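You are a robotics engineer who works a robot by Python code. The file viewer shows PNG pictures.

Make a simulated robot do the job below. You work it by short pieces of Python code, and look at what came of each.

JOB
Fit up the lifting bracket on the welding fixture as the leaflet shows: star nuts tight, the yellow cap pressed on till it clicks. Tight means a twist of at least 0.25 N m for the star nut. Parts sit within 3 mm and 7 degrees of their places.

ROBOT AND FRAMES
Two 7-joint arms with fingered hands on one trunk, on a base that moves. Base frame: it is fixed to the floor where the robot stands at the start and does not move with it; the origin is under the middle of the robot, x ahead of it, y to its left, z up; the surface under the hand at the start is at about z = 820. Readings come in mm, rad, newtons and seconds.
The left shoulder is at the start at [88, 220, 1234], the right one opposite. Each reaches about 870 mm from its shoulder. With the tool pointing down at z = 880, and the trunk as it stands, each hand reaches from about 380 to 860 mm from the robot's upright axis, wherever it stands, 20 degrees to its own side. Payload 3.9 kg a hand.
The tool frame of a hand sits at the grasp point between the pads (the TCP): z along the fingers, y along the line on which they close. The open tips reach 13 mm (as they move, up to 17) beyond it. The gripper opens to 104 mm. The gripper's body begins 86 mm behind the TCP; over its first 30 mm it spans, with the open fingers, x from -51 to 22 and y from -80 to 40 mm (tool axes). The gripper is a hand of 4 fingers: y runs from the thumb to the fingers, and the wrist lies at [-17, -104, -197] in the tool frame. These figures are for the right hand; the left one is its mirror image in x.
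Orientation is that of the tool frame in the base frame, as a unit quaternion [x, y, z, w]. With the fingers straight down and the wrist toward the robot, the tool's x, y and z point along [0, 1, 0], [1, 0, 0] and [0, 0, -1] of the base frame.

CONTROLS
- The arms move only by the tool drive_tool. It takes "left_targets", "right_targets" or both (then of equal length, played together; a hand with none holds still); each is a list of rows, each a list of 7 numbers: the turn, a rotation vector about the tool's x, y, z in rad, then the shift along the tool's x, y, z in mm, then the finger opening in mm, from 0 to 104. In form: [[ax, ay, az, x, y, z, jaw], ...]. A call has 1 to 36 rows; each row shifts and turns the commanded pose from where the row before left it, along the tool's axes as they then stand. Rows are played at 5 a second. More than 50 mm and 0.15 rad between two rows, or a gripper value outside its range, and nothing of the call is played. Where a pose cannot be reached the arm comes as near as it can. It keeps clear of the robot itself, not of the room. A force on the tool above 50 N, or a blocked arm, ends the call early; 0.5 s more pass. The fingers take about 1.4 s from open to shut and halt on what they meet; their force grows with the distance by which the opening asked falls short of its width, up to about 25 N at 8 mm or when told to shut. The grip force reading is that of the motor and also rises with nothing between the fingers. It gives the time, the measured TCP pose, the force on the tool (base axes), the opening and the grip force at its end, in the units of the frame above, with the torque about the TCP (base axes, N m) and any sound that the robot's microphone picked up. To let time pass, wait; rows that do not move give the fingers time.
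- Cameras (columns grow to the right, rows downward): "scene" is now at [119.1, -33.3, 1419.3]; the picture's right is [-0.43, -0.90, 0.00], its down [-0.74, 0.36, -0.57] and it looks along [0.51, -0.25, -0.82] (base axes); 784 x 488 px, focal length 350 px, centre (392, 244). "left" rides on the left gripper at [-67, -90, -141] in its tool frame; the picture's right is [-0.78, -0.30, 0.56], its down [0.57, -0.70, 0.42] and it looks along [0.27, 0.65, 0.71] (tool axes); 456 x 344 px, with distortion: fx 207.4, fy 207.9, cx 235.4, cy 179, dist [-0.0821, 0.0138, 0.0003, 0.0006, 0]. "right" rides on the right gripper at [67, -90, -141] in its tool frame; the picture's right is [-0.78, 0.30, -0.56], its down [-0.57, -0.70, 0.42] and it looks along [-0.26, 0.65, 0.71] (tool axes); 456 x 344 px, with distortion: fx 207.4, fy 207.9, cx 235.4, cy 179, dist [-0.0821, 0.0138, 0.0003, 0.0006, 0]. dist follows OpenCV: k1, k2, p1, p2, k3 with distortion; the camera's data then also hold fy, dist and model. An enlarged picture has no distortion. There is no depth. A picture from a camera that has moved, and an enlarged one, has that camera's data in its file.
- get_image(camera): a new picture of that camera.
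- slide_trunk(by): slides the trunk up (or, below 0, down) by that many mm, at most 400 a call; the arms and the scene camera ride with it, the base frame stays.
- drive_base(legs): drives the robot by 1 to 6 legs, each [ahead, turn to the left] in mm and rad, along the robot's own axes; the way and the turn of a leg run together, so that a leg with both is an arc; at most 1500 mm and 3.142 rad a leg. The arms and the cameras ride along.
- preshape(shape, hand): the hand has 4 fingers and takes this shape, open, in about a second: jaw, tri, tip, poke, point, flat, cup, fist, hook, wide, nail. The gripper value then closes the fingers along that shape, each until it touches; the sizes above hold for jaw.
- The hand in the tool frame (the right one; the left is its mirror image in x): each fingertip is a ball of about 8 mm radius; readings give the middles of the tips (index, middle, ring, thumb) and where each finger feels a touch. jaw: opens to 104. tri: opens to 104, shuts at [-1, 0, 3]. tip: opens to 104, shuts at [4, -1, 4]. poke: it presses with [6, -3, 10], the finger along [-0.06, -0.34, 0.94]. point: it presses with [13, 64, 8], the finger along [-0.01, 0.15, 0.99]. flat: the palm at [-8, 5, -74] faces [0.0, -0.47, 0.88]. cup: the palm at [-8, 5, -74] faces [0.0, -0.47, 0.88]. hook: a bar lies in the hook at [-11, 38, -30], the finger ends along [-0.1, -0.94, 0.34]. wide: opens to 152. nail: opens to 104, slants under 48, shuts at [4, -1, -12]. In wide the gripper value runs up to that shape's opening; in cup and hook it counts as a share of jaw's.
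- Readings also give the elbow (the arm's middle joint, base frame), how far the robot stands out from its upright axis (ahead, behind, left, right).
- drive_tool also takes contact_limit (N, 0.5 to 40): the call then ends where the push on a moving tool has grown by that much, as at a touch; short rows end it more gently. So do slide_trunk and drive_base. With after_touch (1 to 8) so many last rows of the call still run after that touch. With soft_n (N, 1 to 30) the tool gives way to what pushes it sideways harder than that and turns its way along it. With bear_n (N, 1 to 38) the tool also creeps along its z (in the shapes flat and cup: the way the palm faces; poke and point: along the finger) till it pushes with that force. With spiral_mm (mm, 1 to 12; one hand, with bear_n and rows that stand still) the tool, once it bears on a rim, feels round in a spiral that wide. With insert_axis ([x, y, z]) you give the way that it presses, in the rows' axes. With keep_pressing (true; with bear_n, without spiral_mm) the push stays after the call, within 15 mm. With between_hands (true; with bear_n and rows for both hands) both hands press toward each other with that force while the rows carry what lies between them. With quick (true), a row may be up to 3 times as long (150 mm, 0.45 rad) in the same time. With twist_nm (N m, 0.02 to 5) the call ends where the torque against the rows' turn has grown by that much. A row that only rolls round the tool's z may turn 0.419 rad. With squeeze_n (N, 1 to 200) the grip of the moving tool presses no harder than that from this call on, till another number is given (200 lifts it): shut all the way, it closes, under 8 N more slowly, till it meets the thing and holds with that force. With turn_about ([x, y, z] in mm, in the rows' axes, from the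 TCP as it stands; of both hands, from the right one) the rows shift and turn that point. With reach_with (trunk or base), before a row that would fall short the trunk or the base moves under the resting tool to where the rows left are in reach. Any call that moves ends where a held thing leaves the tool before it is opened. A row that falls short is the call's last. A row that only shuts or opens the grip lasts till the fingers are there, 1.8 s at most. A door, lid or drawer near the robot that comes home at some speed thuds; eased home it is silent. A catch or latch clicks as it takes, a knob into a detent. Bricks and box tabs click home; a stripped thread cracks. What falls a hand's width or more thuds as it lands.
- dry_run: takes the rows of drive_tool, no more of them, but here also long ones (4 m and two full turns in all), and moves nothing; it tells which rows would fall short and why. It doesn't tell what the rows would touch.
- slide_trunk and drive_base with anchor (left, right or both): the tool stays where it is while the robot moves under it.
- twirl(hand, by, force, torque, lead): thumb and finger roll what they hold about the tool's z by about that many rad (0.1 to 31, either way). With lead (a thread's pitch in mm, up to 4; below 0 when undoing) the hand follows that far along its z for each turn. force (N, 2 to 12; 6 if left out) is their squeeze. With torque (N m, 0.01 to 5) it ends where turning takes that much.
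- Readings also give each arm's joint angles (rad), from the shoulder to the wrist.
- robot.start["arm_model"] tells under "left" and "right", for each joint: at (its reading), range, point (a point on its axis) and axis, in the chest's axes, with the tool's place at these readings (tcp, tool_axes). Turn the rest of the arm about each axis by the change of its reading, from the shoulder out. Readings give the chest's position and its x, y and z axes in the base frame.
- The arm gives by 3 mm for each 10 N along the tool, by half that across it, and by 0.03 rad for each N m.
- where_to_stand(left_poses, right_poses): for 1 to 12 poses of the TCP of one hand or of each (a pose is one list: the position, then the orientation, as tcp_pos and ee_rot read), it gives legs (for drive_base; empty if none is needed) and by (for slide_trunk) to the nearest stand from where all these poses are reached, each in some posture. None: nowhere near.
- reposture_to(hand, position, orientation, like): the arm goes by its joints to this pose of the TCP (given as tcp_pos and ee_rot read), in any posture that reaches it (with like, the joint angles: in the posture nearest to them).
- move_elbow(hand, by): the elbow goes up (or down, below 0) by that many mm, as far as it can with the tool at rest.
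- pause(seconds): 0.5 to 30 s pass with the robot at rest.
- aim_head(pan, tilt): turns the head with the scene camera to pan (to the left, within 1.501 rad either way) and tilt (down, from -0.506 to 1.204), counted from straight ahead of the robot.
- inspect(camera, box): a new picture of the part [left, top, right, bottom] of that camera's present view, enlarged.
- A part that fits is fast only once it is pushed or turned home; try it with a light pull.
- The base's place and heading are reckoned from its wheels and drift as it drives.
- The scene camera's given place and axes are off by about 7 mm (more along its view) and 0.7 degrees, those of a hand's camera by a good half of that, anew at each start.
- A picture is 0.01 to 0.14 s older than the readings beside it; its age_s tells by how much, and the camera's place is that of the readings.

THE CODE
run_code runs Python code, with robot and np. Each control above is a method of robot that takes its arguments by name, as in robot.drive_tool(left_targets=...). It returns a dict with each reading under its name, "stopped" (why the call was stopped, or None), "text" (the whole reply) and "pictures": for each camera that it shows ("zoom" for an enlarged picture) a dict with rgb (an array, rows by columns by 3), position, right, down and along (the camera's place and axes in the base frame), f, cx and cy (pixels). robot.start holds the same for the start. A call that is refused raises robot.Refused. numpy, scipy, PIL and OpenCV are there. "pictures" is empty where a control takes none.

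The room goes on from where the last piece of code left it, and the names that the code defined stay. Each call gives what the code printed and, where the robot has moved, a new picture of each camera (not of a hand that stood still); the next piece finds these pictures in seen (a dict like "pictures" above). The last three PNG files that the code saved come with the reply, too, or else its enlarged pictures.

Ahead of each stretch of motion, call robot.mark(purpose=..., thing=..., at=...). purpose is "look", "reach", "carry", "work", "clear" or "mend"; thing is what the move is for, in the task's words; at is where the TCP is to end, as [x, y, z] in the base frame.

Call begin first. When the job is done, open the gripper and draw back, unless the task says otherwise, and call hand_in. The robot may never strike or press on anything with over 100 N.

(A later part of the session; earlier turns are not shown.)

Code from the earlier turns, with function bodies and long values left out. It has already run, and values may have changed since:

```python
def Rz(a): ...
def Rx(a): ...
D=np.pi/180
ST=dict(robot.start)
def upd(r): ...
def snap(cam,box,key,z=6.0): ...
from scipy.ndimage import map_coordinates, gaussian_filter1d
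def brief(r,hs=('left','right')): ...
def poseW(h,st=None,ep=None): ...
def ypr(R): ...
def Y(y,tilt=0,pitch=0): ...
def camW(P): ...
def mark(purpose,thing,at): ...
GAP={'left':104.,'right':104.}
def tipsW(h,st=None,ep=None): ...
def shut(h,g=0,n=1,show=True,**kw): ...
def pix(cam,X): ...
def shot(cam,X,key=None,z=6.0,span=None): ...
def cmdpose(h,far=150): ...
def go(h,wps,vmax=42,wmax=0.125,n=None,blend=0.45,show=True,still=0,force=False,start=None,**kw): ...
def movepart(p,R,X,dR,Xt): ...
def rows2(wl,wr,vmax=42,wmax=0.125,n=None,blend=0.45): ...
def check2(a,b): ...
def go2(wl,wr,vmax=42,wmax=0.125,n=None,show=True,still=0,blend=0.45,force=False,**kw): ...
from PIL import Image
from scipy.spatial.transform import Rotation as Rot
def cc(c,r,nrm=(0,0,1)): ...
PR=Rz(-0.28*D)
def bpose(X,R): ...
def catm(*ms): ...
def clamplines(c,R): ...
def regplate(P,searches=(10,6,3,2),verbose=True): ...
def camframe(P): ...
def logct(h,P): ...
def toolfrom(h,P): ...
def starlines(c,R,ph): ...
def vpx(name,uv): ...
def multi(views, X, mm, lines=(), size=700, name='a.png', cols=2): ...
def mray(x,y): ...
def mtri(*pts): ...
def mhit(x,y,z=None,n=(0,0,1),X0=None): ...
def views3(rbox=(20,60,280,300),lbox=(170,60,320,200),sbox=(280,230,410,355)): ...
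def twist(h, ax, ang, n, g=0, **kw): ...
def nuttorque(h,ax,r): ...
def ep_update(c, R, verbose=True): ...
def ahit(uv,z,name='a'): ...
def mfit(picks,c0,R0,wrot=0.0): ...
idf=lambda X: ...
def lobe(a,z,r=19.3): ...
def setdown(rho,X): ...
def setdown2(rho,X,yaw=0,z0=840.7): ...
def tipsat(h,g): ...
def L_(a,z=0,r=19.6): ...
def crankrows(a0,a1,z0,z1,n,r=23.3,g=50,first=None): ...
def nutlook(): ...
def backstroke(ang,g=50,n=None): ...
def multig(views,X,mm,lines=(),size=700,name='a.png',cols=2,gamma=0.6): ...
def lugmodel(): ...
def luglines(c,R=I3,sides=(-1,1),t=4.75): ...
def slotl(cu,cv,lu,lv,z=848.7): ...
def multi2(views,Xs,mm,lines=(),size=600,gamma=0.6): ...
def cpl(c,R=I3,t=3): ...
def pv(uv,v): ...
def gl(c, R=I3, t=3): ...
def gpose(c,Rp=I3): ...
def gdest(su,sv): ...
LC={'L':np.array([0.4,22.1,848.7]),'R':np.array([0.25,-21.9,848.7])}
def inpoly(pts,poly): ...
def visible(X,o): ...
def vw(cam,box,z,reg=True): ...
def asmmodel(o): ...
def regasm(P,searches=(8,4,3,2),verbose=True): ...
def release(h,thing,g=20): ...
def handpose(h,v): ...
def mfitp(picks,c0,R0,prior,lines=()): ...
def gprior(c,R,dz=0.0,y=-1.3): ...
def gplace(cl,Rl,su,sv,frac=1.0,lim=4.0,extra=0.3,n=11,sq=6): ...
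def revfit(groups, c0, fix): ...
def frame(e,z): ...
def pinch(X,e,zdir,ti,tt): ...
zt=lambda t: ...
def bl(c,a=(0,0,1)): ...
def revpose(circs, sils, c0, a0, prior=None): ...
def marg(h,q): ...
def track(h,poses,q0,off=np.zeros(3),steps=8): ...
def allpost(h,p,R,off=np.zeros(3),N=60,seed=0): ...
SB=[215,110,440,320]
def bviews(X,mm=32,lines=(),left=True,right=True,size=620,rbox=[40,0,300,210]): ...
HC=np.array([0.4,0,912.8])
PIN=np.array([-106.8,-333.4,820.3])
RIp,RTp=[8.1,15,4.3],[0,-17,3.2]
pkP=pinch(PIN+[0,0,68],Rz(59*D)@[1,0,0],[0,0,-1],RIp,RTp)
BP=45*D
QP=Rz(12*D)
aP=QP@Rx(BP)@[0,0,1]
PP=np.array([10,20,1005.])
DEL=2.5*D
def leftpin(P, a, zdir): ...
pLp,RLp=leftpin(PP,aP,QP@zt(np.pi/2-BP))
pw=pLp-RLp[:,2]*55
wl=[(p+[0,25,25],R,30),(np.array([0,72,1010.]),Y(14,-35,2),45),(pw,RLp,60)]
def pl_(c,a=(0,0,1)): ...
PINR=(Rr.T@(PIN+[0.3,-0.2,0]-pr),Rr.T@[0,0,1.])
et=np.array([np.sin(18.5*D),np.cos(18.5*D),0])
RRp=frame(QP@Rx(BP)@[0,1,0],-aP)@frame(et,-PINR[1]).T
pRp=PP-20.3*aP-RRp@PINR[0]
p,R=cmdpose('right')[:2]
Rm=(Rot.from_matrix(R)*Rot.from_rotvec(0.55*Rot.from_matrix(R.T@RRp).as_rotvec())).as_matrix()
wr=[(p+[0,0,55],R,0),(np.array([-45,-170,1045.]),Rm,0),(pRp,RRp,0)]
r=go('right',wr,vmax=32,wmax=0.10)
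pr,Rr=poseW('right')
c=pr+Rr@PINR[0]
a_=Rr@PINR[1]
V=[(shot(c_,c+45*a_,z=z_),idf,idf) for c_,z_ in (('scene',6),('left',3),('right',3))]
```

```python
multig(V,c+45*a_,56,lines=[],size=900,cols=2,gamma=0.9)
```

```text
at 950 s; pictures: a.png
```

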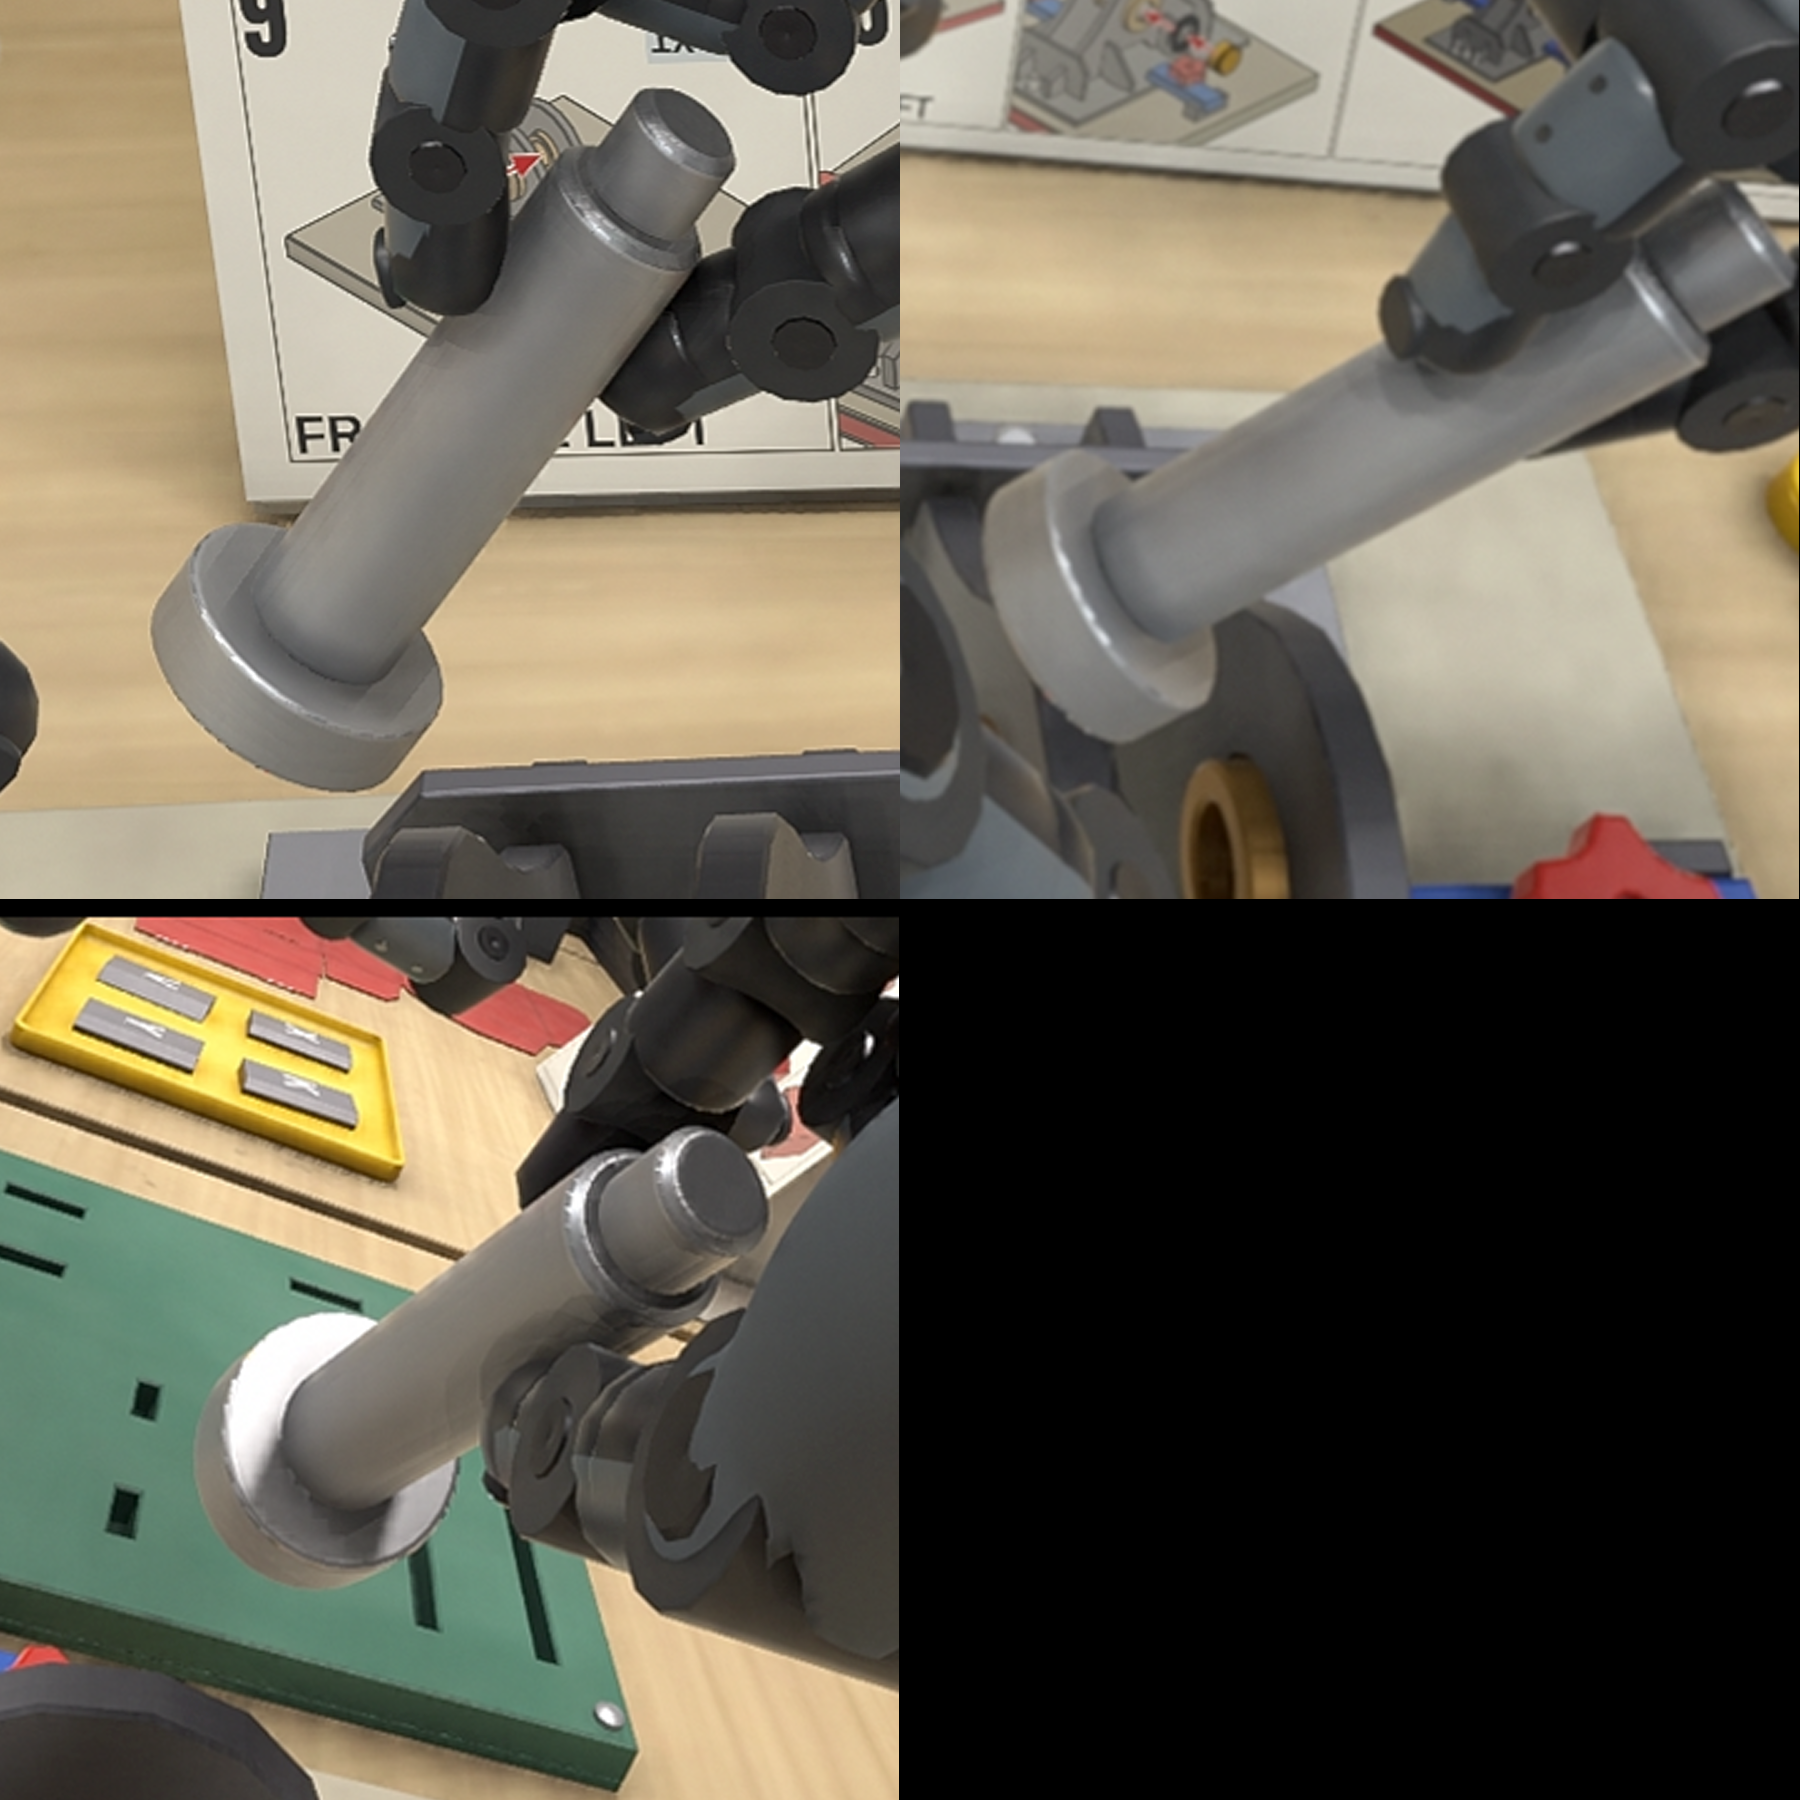

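```python
silS=[(300,512),(420,350),(555,163),(425,624),(505,513),(690,275)]
silL=[(1145,476),(1270,407),(1375,349),(1230,612),(1400,524),(1690,374)]
silR=[(380,1351),(460,1266),(545,1195),(420,1480),(475,1448)]
hS=[(152,625),(172,690),(230,748),(300,784),(360,790)]; hL=[(985,530),(995,610),(1040,690),(1100,738)]; hR=[(195,1460),(215,1535),(270,1578),(320,1589)]
bS=[(255,600),(290,652),(350,683)]; bL=[(1093,530),(1115,590),(1160,637)]; bR=[(283,1440),(305,1488),(350,1509)]
for nm,(s_,h_,b_) in {'all':(silS+silL+silR,hS+hL+hR,bS+bL+bR),'L+R':(silL+silR,hL+hR,bL+bR),'L':(silL,hL,bL)}.items():
    cf,af=revpose([(17.8,0.8,h_),(9.9,12,b_)],[(9.9,s_)],c,a_,prior=(lambda c_,a2:list(0.1*(c_-c))+list(5*(a2-a_))) if nm=='L' else None); print(nm,cf+20.3*af)
    if nm=='L+R': cP,aPn=cf,af
```

```text
c [  9.7  31.7 987.5] a [ 0.1  -0.65  0.76] rms 0.81 max 3.17
all [  11.81   18.56 1002.87]
c [  9.7  32.2 987.4] a [ 0.1  -0.67  0.74] rms 0.80 max 2.84
L+R [  11.71   18.57 1002.38]
c [  7.   32.4 990.8] a [ 0.1  -0.64  0.76] rms 0.30 max 0.64
L [   9.09   19.38 1006.23]
at 950 s; pictures: none, as the robot has not moved
```

```python
XP=c+68*a_; print(XP)
for nm,(s_,h_,b_) in {'S':(silS,hS,bS),'L':(silL,hL,bL),'R':(silR,hR,bR)}.items():
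    cf,af=revpose([(17.8,0.8,h_),(9.9,12,b_)],[(9.9,s_)],c,a_,prior=lambda c_,a2:list(0.5*(c_+68*a2-XP))); print(nm,cf+20.3*af,cf+68*af-XP)
for k in range(3): print(mray(450+900*(k%2),450+900*(k//2)))
```

```text
[  16.54  -12.61 1039.82]
c [  8.7  31.6 988.9] a [ 0.12 -0.65  0.75] rms 0.20 max 0.39
S [  11.1    18.45 1004.19] [0.14 0.22 0.33]
c [  7.6  32.3 989.2] a [ 0.12 -0.66  0.74] rms 0.36 max 0.78
L [  10.     18.92 1004.24] [-0.87  0.02 -0.22]
c [ 10.5  31.1 987.9] a [ 0.1  -0.65  0.76] rms 0.71 max 2.50
R [  12.6    18.02 1003.22] [ 1.07 -0.15 -0.51]
(array([-445.63, -106.51, 1419.24]), array([ 0.74,  0.18, -0.64]))
(array([ -90.13,   94.86, 1198.09]), array([ 0.46, -0.41, -0.78]))
(array([ -37.61, -173.99, 1101.15]), array([ 0.25,  0.88, -0.39]))
at 950 s; pictures: none, as the robot has not moved
```

```python
aQ=np.array([0.115,-0.655,0.747]); aQ/=np.linalg.norm(aQ); PQ=np.array([10.2,18.8,1004.1])
pLp,RLp=leftpin(PQ,aQ,Rz(15*D)@zt(45*D)); pLp=pLp+RLp@[0,3,0]; print(ypr(RLp))
mark('reach','pin',pLp)
r=go('left',[(pLp-RLp[:,2]*25,RLp,58),(pLp,RLp,52)],vmax=12,contact_limit=4)
eb=np.cross(RLp[:,2],-aQ); FP=np.array([aQ,eb,np.cross(-aQ,eb)]).T
print((tipsW('left')-(PQ-20.3*aQ))@FP)
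c=PQ-20.3*aQ
V=[(shot(c_,c+30*aQ,z=z_),idf,idf) for c_,z_ in (('scene',6),('left',3),('right',3))]
multig(V,c+30*aQ,58,lines=pl_(c,aQ),size=640,cols=3,gamma=0.8)
```

```text
[ 13.72 -48.42  -0.76]
t 953.2 stopped: None
left W [  13.66   22.95 1006.5 ] yaw/tilt [ 13.76 -48.24  -0.66] F [ 0.47  0.18 -0.2 ] T [0.02 0.01 0.01] gap 52.7 grip 0.1
   tips [[-9.9, 34.2, 4.4], [10.8, 34.0, 3.4], [29.9, -6.4, -53.8], [-0.6, -35.7, 2.7]] q [0.981, 1.571, -1.484, 2.14, -0.047, -0.316, 2.677]
   >> right_touch: [[7.7, 8.6, 4.6], -, -, [1.9, -10.6, 3.2]]
   >> left joints allow a turn about the tool's z of: [6.283, -2.618]
   >> stops so far: 1, the hardest at 76 N
[[ 28.14  38.98   0.53]
 [  7.47  37.87  -0.53]
 [ -9.65  -3.26 -57.84]
 [ 21.94 -31.26  -1.28]]
at 953 s; pictures: scene, left, a.png
```

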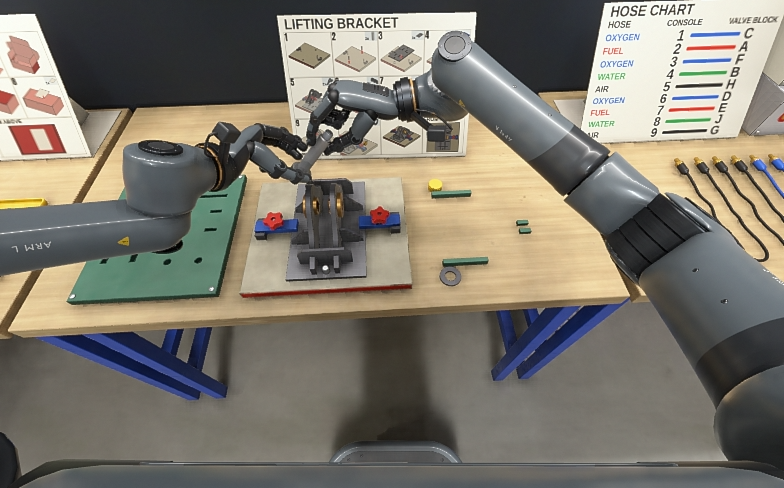

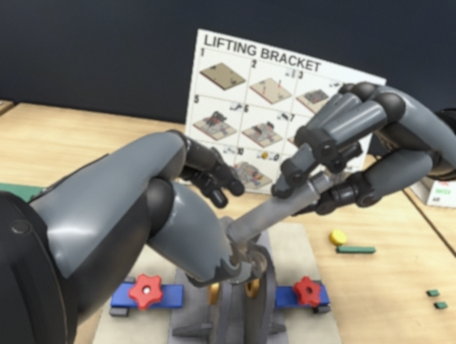

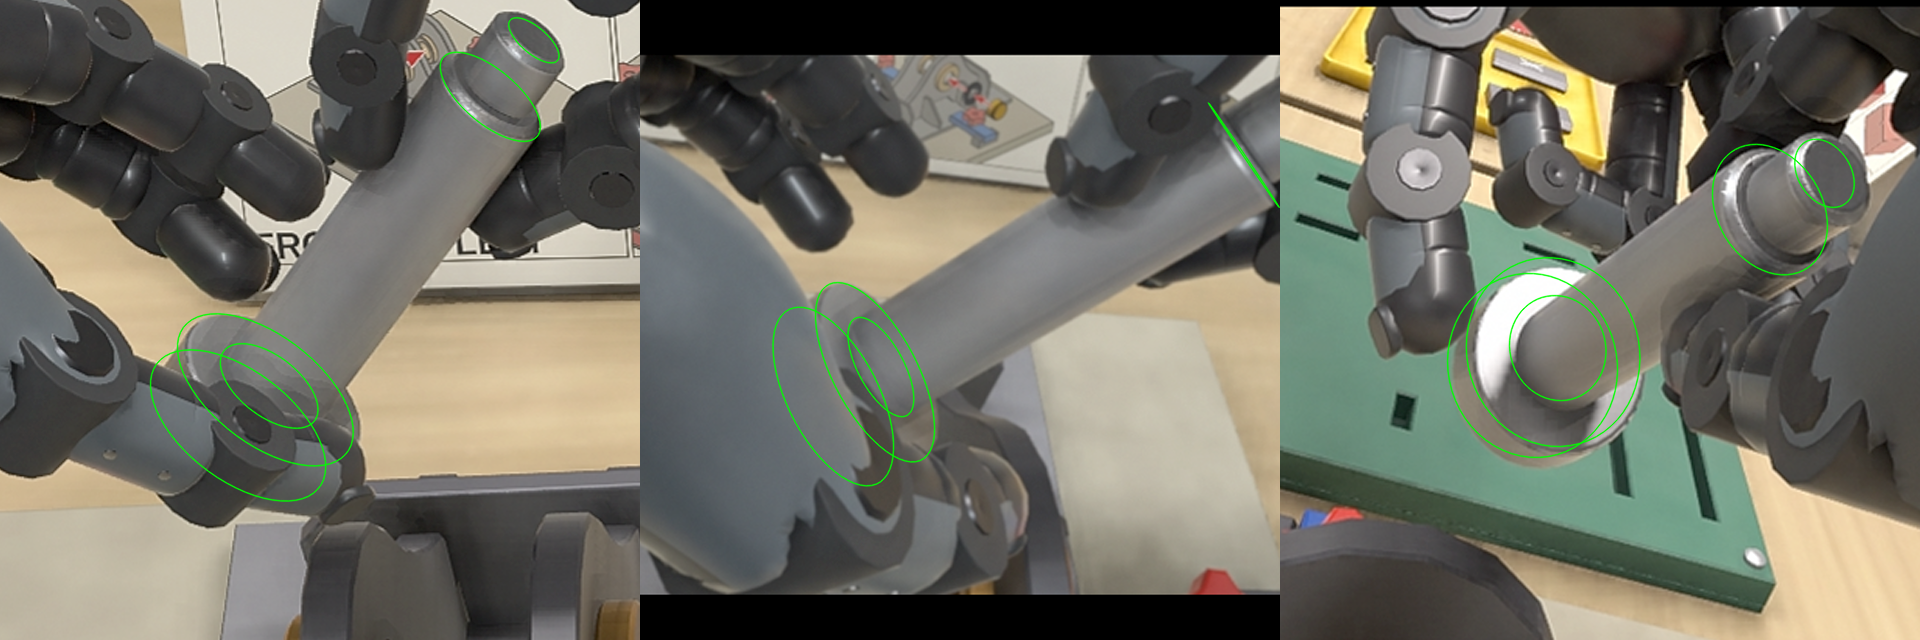

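```python
p,R=cmdpose('left')[:2]
r=go('left',[(p+R@[0.3,-0.5,2.5],R,46)],n=2,show=False)
r=shut('left',0,n=5,squeeze_n=20)
print((tipsW('left')-(PQ-20.3*aQ))@FP, ST['right_force'])
V=[(shot(c_,c+40*aQ,z=z_),idf,idf) for c_,z_ in (('scene',6),('left',3),('right',3))]
multig(V,c+40*aQ,60,lines=pl_(c,aQ),size=640,cols=3,gamma=0.8)
```

```text
t 956.4 stopped: None
left W [  11.96   18.44 1004.1 ] yaw/tilt [ 13.81 -48.31  -0.56] F [ 0.5  -0.45 -1.3 ] T [ 0.02 -0.02 -0.04] gap 17.3 grip 20.3
   tips [[-8.0, 10.2, 3.8], [11.2, 18.6, 3.7], [29.7, -7.1, -58.5], [-0.2, -18.3, 2.1]] q [0.976, 1.559, -1.484, 2.138, -0.052, -0.326, 2.677]
   >> left_mean force: [-0.05, -0.11, 0.04]
   >> left_touch: [[-7.6, 4.6, 2.3], [11.3, 13.5, 2.7], -, [-0.6, -13.9, 2.0]]
   >> right_mean force: [0.1, 0.42, -2.92]
   >> right_touch: [[7.8, 7.8, 4.2], -, -, [2.5, -9.7, 3.3]]
   >> left joints allow a turn about the tool's z of: [6.283, -2.618]
   >> stops so far: 1, the hardest at 76 N
[[ 28.27  12.18   4.43]
 [  8.71  19.71   4.32]
 [ -8.52  -6.63 -57.98]
 [ 21.75 -16.64   2.65]] [0.5, 1.5, -2.6]
at 956 s; pictures: scene, left, a.png
```

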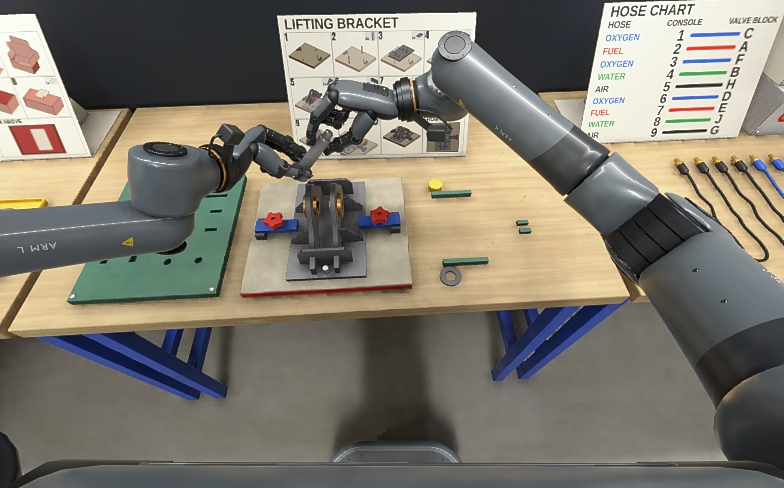

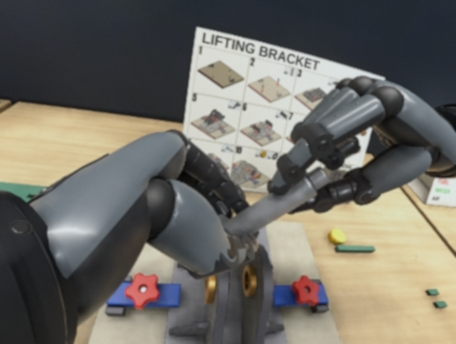

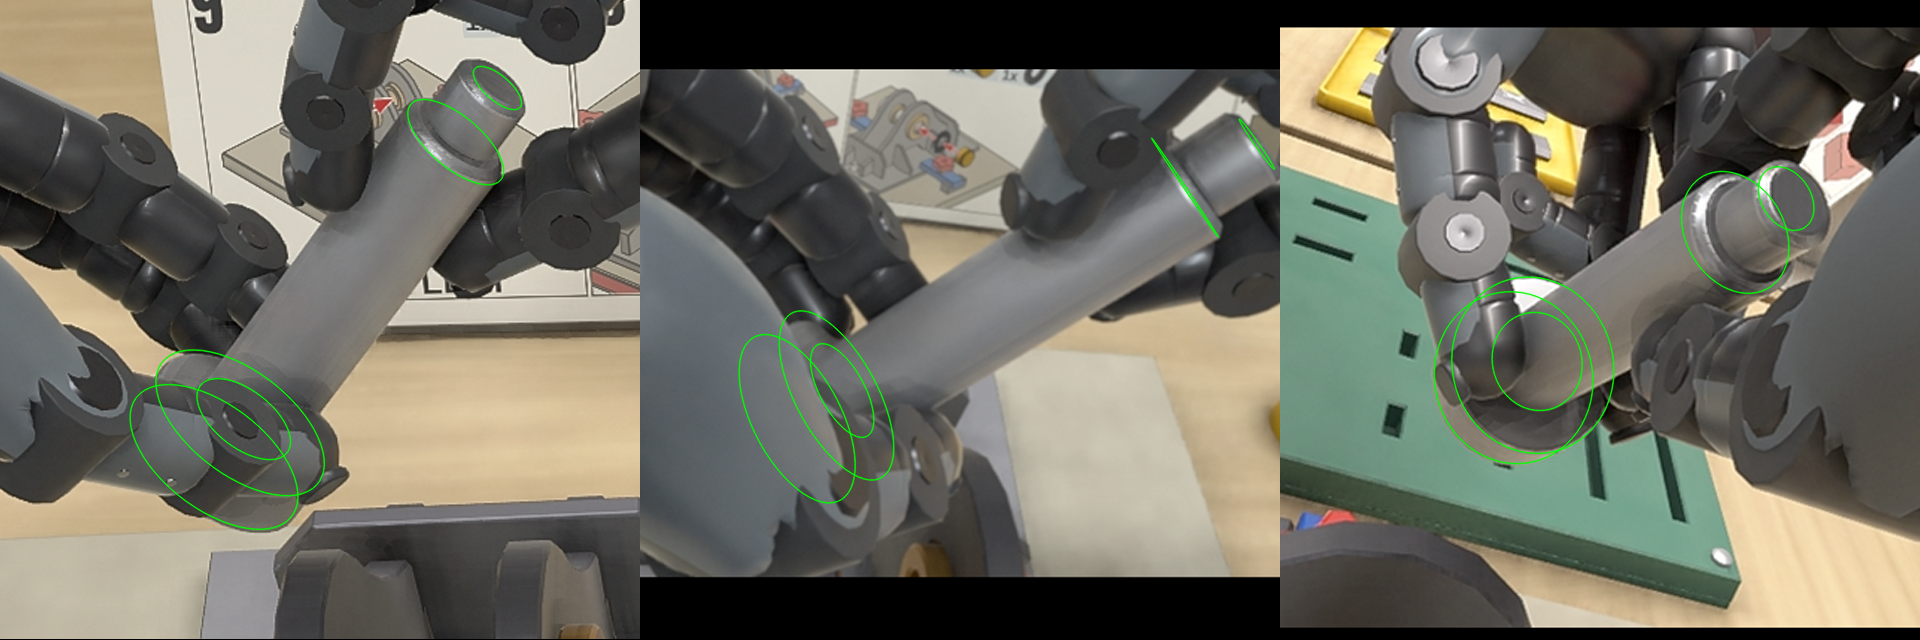

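```python
pl,Rl=poseW('left')
aT=Rl.T@aQ; cT=np.array([0,-4.6,1.0])-20.8*aT; print(aT,Rl.T@(PQ-20.3*aQ-pl),cT)
BC=np.array([0.3,0,912.4])   # bore line
RLi=frame([0,-1,0],[0,0,-1])@frame(aT,[0,0,1]).T; print(ypr(RLi),RLi@aT)
pre=BC+[0,35+9+100.5,0.5]-RLi@cT; print(pre)
RI26,RT26=[8.6,20.2,4.0],[0,-21.6,3.1]
pRb,RRb=pinch(BC+[0,-47,0.5],[1,0,0],zt(-25*D),RI26,RT26); print(pRb,ypr(RRb))
pRc,RRc=cmdpose('right')[:2]; pLc,RLc=cmdpose('left')[:2]
wl=[(pLc-aQ*12,RLc,0),(np.array([pre[0],pre[1]+6,990.]),RLi,0),(pre+[0,4,30],RLi,0),(pre,RLi,0)]
wr=[(pRc+aQ*50,RRc,40),(np.array([5,-100,1020.]),Y(25,18,-15),34),(pRb+[0,-14,35],RRb,28),(pRb,RRb,26)]
a,b=rows2(wl,wr,vmax=26,wmax=0.12); print(len(a)); ok,t=check2(a,b); print(t[:400]); assert ok
mark('carry','pin',pre)
r=shut('right',0,n=1,squeeze_n=5,show=False); assert not r['stopped']
r=shut('right',40,n=1,show=False); print(r['stopped'],r['left_finger_gap'],r['left_force'],r['left_touch'])
assert not r['stopped'] and sum(x is not None for x in r['left_touch'])==3
r=go2(wl,wr,vmax=26,wmax=0.12)
pl,Rl=poseW('left'); c=pl+Rl@cT; a_=Rl@aT; print(c,a_,c+100.5*a_); print(tipsW('right')[[0,3]])
V=bviews(BC+[0,75,0],mm=62,right=False,lines=pl_(c,a_)+[cc(BC+[0,35,0],10.5,(0,1,0))],size=900)
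```

```text
[-1.   -0.04 -0.  ] [20.79 -0.72 -0.55] [20.78 -3.67  1.04]
[ 2.56  0.1  -0.  ] [ 0. -1.  0.]
[  4.9 123.9 913.9]
[  0.04 -52.44 914.27] [-12.81  24.7    4.19]
21
every row is in reach
left fingertips at the last pose, as now bent (base frame): [[538.0, -125.0, 910.0], [553.0, -110.0, 910.0], [534.0, -84.0, 973.0], [513.0, -108.0, 912.0]]
right fingertips at the last pose, as now bent (base frame): [[479.0, -276.0, 913.0], [446.0, -307.0, 962.0], [434.0, -322.0, 960.0], [450.0, -267.0, 912.0]]
None 15.8 [-0.7, 0.0, 0.0] [[-8.0, 5.2, 3.1], [11.2, 12.5, 1.9], None, [0.0, -14.3, 1.3]]
t 963.1 stopped: None
left W [  5.64 124.84 912.3 ] yaw/tilt [ 2.34  0.25 -0.04] F [ 0.15  0.17 -0.5 ] T [ 0.05 -0.    0.  ] gap 15.3 grip 19.7
   tips [[-8.0, 10.2, 3.8], [11.2, 17.8, 3.3], [30.6, -3.9, -63.9], [0.4, -20.4, 2.9]] q [1.398, 1.466, -1.915, 2.136, 0.567, -0.785, 1.627]
right W [ -0.38 -49.6  915.6 ] yaw/tilt [-12.62  24.57   4.07] F [ 0.19  0.61 -1.  ] T [-0.02  0.02  0.  ] gap 27.2 grip 0.0
   tips [[9.2, 20.3, 4.2], [-11.0, -4.1, -45.0], [-29.7, -7.0, -53.8], [0.1, -21.2, 3.5]] q [0.887, 0.546, -1.194, 1.82, 0.407, -1.185, 1.772]
   >> left_touch: [[-8.6, 4.8, 2.9], [11.1, 13.1, 1.7], -, [0.0, -14.5, 1.7]]
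   >> left joints allow a turn about the tool's z of: [0.698, -1.222]
   >> right joints allow a turn about the tool's z of: [1.745, -2.967]
   >> stops so far: 1, the hardest at 76 N
[  1.12 145.45 911.35] [-0. -1. -0.] [  0.74  44.95 911.08]
[[ 21.42 -43.5  914.31]
 [-21.06 -44.03 913.83]]
n 369 inl 0.90 c [  1.33   0.24 846.97] ypr [ 0.14 -0.09  0.19]
n 133 inl 0.86 c [ -0.66  -1.26 848.44] ypr [-0.48  0.08 -0.38]
at 963 s; pictures: scene, right, left, a.png
```

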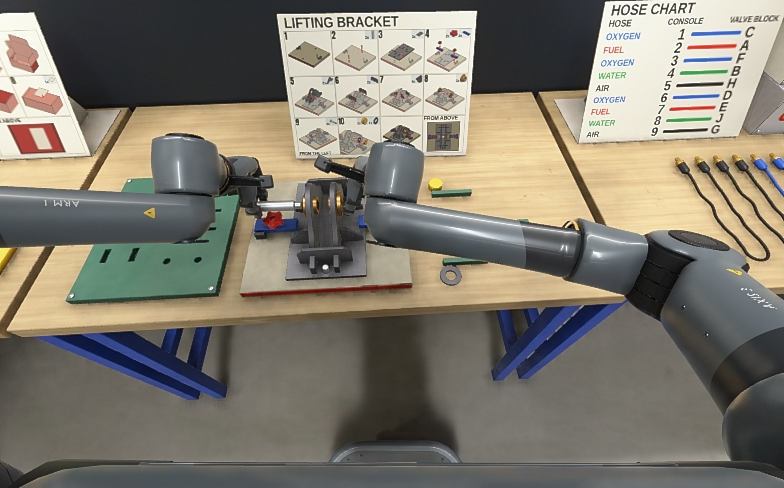

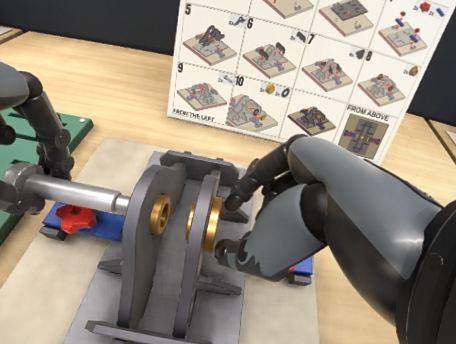

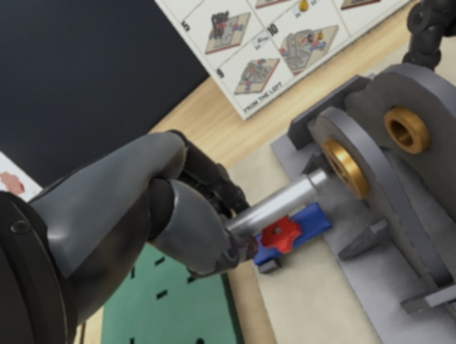

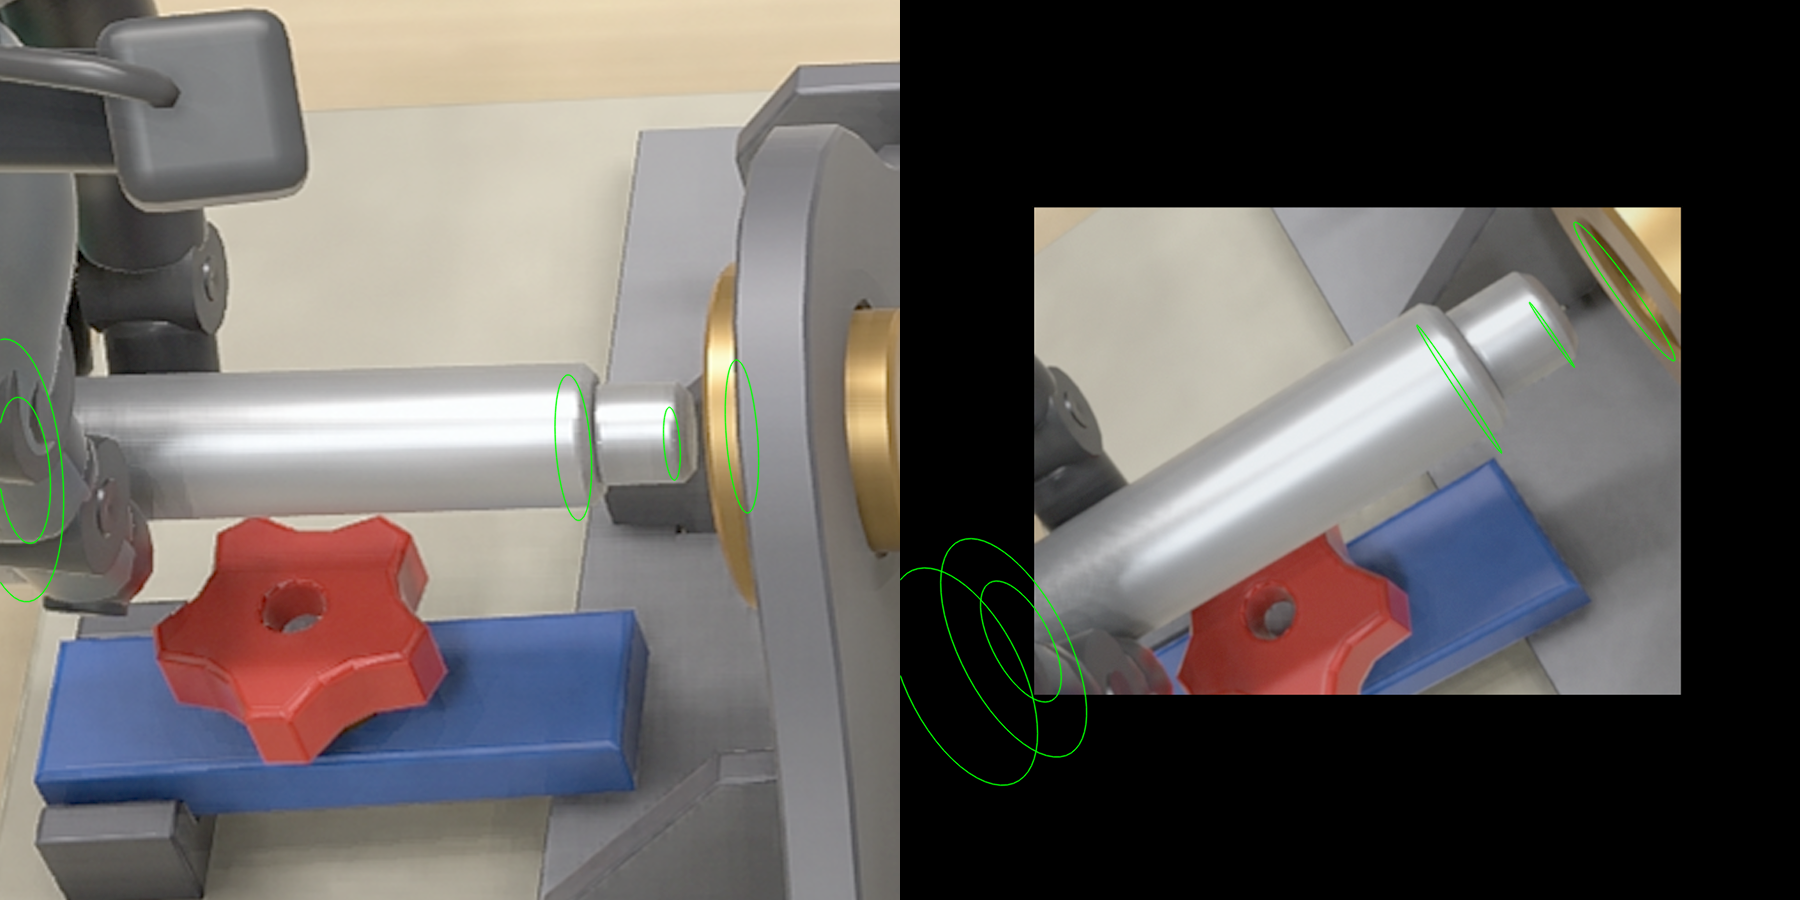

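```python
vS=V[0]; vL=(snap('left',[215,130,375,260],'l2',z=5),LV[1],LV[2]); RV=vw('right',[0,100,330,344],4); vR=(snap('right',[0,150,175,250],'r2',z=5),RV[1],RV[2])
V3=[vS,vL,vR]
multig(V3,BC+[0,72,0],55,lines=[],size=950,cols=2,gamma=0.9)
print(camW(vL[0])['position'],camW(vR[0])['position'])
```

```text
n 220 inl 0.94 c [  0.8   -0.64 846.98] ypr [ 0.11 -0.09  0.09]
[ -76.29   52.38 1054.8 ] [ -72.92  -33.2  1078.88]
at 963 s; pictures: a.png
```

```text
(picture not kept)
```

```python
sS=[(60,385),(300,380),(600,373),(110,556),(400,549),(610,543)]; cS=[(598,420),(600,490)]
sL=[(1060,583),(1270,448),(1488,317),(1180,698),(1380,578),(1580,458)]; cL=[(1532,378)]
sR=[(60,1238),(350,1290),(650,1346),(60,1417),(350,1467),(600,1507)]; cR=[(625,1362),(606,1400),(592,1470)]
for nm,s_,c2 in (('all',sS+sL+sR,cS+cL+cR),('S+L',sS+sL,cS+cL),('S+R',sS+sR,cS+cR),('L+R',sL+sR,cL+cR)):
  for w in (0,0.3):
    cf,af=revpose([(10,86.5,c2)],[(10,s_)],c,a_,prior=lambda c_,a2:[w*((c_+20*a2)[0]-(c+20*a_)[0]),w*((c_+20*a2)[2]-(c+20*a_)[2]-1.5)]); print('   ',nm,w,'at grip',cf+20*af,'shoulder',cf+86.5*af)
    if nm=='all' and w: cPn,aPn=cf,af
print(mhit(1678,213,n=(0,1,0),X0=(0,35.5,0)),mhit(1800,385,n=(0,1,0),X0=(0,35.5,0)))
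cb,ab=revpose([(11.3,0,[(1678,213),(1800,385),(1722,305),(1760,290)]),(23,0,[(1614,118),(1884,481),(1760,225)]),(23.9,0.9,[(752,400),(765,290),(775,560),(808,655)])],[(24,[(1645,92),(1660,82)])],BC+[0,35.5,0],(0,-1,0),prior=lambda c_,a2:[20*a2[0],10*a2[2],0.3*(c_[0]-0.3),0.3*(c_[2]-912.4)])
```

```text
c [ -0.2 143.6 917.2] a [ 0.06 -0.99 -0.1 ] rms 0.28 max 0.87
    all 0 at grip [  1.08 123.74 915.21] shoulder [  5.25  57.7  908.69]
c [  0.5 143.6 916. ] a [ 0.05 -0.99 -0.08] rms 0.32 max 0.85
    all 0.3 at grip [  1.6  123.66 914.33] shoulder [  5.18  57.49 908.81]
c [  0.7 144.8 915.5] a [ 0.01 -1.   -0.01] rms 0.80 max 2.16
    S+L 0 at grip [  0.87 124.83 915.19] shoulder [  1.33  58.34 914.21]
c [  1.7 145.  914. ] a [-0.01 -1.    0.  ] rms 0.82 max 2.12
    S+L 0.3 at grip [  1.62 125.02 914.09] shoulder [  1.23  58.52 914.36]
c [ -1.7 144.9 920.3] a [ 0.1  -0.98 -0.16] rms 0.26 max 0.51
    S+R 0 at grip [  0.26 125.25 917.05] shoulder [  6.86  59.97 906.27]
c [ -0.6 145.3 918.5] a [ 0.09 -0.98 -0.15] rms 0.35 max 0.84
    S+R 0.3 at grip [  1.15 125.63 915.61] shoulder [  7.12  60.12 905.88]
c [  4.6 143.2 907.5] a [ 0.01 -1.    0.01] rms 0.25 max 0.59
    L+R 0 at grip [  4.77 123.18 907.75] shoulder [  5.35  56.68 908.57]
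c [  1.4 143.2 913.6] a [ 0.04 -1.   -0.05] rms 0.30 max 0.67
    L+R 0.3 at grip [  2.27 123.26 912.59] shoulder [  5.07  56.91 909.14]
[  1.38  35.5  930.57] [-15.41  35.5  919.64]
c [ -2.5  34.2 915.9] a [ 0.01 -1.   -0.03] rms 0.62 max 1.62
at 963 s; pictures: none, as the robot has not moved
```

```python
from scipy.ndimage import gaussian_filter
im=np.asarray(Image.open('a.png').convert('RGB')).astype(float); ims=np.stack([gaussian_filter(im[...,k],1.2) for k in range(3)],-1)
def sub(p0,p1,n=14,w=7):
    p0=np.array(p0,float);p1=np.array(p1,float); t=(p1-p0)/np.linalg.norm(p1-p0); nn=np.array([-t[1],t[0]]); out=[]
    for f_ in np.linspace(0,1,n):
        q=p0+(p1-p0)*f_; s=np.arange(-w,w+.01,0.25); acc=0
        for dt in (-4,-2,0,2,4):
            P_=q+dt*t+s[:,None]*nn; acc=acc+np.stack([map_coordinates(ims[...,k],[P_[:,1],P_[:,0]],order=1) for k in range(3)],-1)
        g=np.linalg.norm(np.gradient(acc/5,axis=0),axis=1); k=np.argmax(g)
        if g[k]>0.6 and 2<k<len(s)-3: out.append(tuple(q+s[k]*nn))
    out=np.array(out); 
    d=(out-p0)@nn; x=(out-p0)@t; keep=np.ones(len(x),bool)
    for _ in range(3):
        co=np.polyfit(x[keep],d[keep],1); e=d-np.polyval(co,x); keep=np.abs(e)<max(0.6,1.5*np.std(e[keep]))
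    print(len(out),keep.sum(),np.round(e[keep].std(),2),np.round(co,3)); return [tuple(o) for o in out[keep]]
sS2=sub((60,385),(595,373),24)+sub((110,556),(600,543),24)
sL2=sub((1050,589),(1480,321),24)+sub((1180,698),(1570,464),24)
sR2=sub((120,1249),(640,1344),24)+sub((60,1417),(590,1505),24)
for nm,s_ in (('S',sS2),('L',sL2),('R',sR2),('all',sS2+sL2+sR2)):
  for r_ in (9.85,10):
    cf,af=revpose([],[(r_,s_)],c,a_,prior=lambda c_,a2:[c_[1]-143.6]); print('   ',nm,r_,'at grip',cf+20*af,'shoulder',cf+86.5*af)
multig(V3,BC+[0,50,0],22,lines=[],size=640,cols=3,gamma=0.9,name='b.png')
```

```text
24 19 0.33 [-0.01  1.84]
24 18 0.35 [-0.01  3.4 ]
23 17 0.35 [ 0.   -4.06]
17 16 0.2 [ 0.01 -1.43]
24 24 0.16 [ 0.   -3.04]
24 16 0.6 [ 0.01 -1.88]
c [ -4.4 143.6 921.9] a [ 0.04 -1.   -0.07] rms 0.04 max 0.07
    S 9.85 at grip [ -3.73 123.66 920.62] shoulder [ -1.38  57.34 916.27]
c [  2.4 143.6 914.1] a [ 0.04 -1.   -0.07] rms 0.04 max 0.07
    S 10 at grip [  3.12 123.66 912.76] shoulder [  5.47  57.34 908.41]
c [ -1.1 143.6 918.2] a [ 0.06 -0.99 -0.08] rms 0.03 max 0.10
    L 9.85 at grip [  0.02 123.7  916.55] shoulder [  3.68  57.53 910.99]
c [  0.1 143.6 916. ] a [ 0.06 -0.99 -0.08] rms 0.03 max 0.10
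    L 10 at grip [  1.24 123.7  914.34] shoulder [  4.9   57.53 908.78]
c [  2.4 143.6 914. ] a [-0.   -1.    0.01] rms 0.04 max 0.11
    R 9.85 at grip [  2.36 123.6  914.21] shoulder [  2.18  57.11 915.05]
c [  3.6 143.6 911.5] a [-0.   -1.    0.01] rms 0.04 max 0.11
    R 10 at grip [  3.5  123.6  911.71] shoulder [  3.32  57.11 912.55]
c [  1.3 143.6 915.1] a [ 0.04 -1.   -0.07] rms 0.24 max 0.61
    all 9.85 at grip [  2.1  123.66 913.84] shoulder [  4.63  57.35 909.49]
c [  1.6 143.6 914.7] a [ 0.04 -1.   -0.06] rms 0.24 max 0.50
    all 10 at grip [  2.32 123.65 913.45] shoulder [  4.71  57.32 909.33]
at 963 s; pictures: a.png, b.png
```

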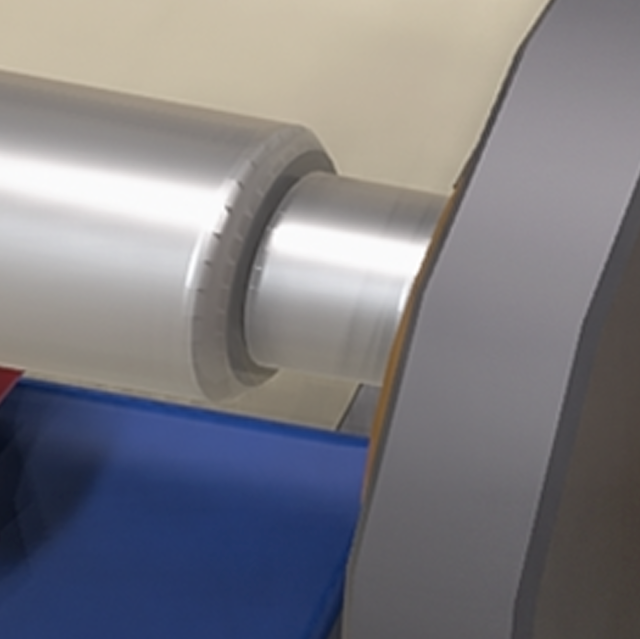

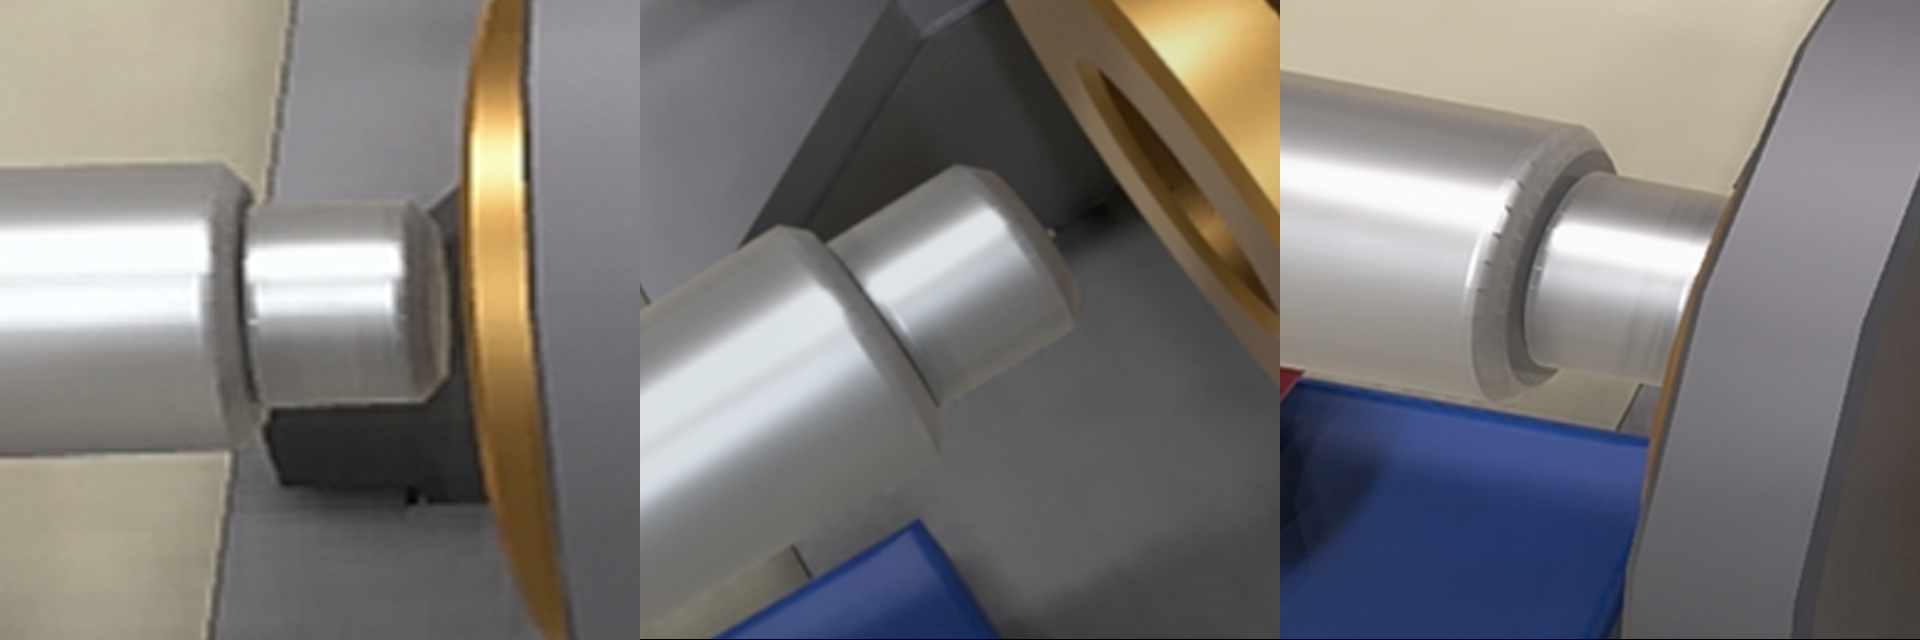

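```python
aM=np.array([0.045,-1,-0.07]); aM/=np.linalg.norm(aM); Gm=np.array([1.9,123.7,913.7])
dR=Rot.align_vectors([[0,-1,0.005]],[aM])[0].as_matrix()
p,R=cmdpose('left')[:2]; print(p,poseW('left')[0])
p1,R1=movepart(p,R,Gm,dR,[0.4,121,912.7]); print(p1,ypr(R1))
pRb,RRb=pinch(BC+[0,-46,0.5],[1,0,0],zt(-46*D),RI26,RT26)
pRc,RRc=cmdpose('right')[:2]; print(pRc,pRb)
mark('carry','pin',p1)
r=go2([(p1,R1,0)],[(pRb,RRb,26)],vmax=10,wmax=0.09)
print(tipsW('right')[[0,3]])
def pinviews(X,mm,lines=(),size=950):
    global LV,RV
    vS=vw('scene',SB,6); LV=vw('left',[0,0,456,344],4); RV=vw('right',[0,60,330,344],4)
    def sn(cam,v):
        u_,v_=pix(cam,v[2](np.array(X,float))); b=[max(0,u_-88),max(0,v_-66),min(456,u_+88),min(344,v_+66)]
        return (snap(cam,b,cam+'2',z=5),v[1],v[2])
    V=[vS,sn('left',LV),sn('right',RV)]; multig(V,X,mm,lines=lines,size=size,cols=2 if size>700 else 3,gamma=0.9); return V
def pinl(c,a):
    a=np.array(a,float); c=np.array(c,float)
    return [cc(c+a*1,18,a),cc(c+a*11,18,a),cc(c+a*45,10,a),cc(c+a*86.5,10,a),cc(c+a*99,7,a)]
V3=pinviews(BC+[0,70,0],55,lines=pinl([0.4,141,912.6],(0,-1,0)))
```

```text
[  4.75 123.59 913.35] [  5.64 124.84 912.3 ]
[  3.24 120.73 912.36] [-0.05 -4.21  0.11]
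[ -0.34 -52.24 914.55] [  0.04 -51.57 912.23]
t 964.9 stopped: None
left W [  5.9  121.08 911.2 ] yaw/tilt [-0.13 -4.32  0.18] F [-0.36 -0.46  0.1 ] T [ 0.05  0.02 -0.01] gap 15.5 grip 19.7
   tips [[-8.0, 10.2, 3.8], [11.2, 17.8, 3.3], [30.6, -3.9, -63.9], [0.4, -20.4, 2.9]] q [1.37, 1.501, -1.906, 2.128, 0.56, -0.663, 1.611]
right W [  0.65 -52.3  912.5 ] yaw/tilt [-16.23  44.96  10.36] F [-1.24  0.17 -0.5 ] T [-0.03  0.01 -0.03] gap 27.2 grip 0.0
   tips [[9.2, 20.3, 4.2], [-11.0, -4.1, -45.0], [-29.7, -7.0, -53.8], [0.1, -21.2, 3.5]] q [0.682, 0.623, -1.094, 1.841, 0.363, -0.803, 1.845]
   >> left_touch: [[-8.0, 4.9, 2.8], [11.0, 13.0, 2.0], -, [0.6, -14.3, 1.8]]
   >> left joints allow a turn about the tool's z of: [0.524, -1.92]
   >> right joints allow a turn about the tool's z of: [2.094, -3.316]
   >> stops so far: 1, the hardest at 76 N
[[ 22.46 -46.14 913.49]
 [-20.03 -46.48 912.83]]
n 366 inl 0.90 c [  1.36   0.53 846.97] ypr [ 0.14 -0.08  0.18]
n 208 inl 0.89 c [  0.18  -1.66 849.04] ypr [ 0.06 -0.02 -0.62]
n 187 inl 0.87 c [ -0.08  -0.03 845.95] ypr [0.02 0.03 0.14]
at 965 s; pictures: scene, right, left, a.png
```

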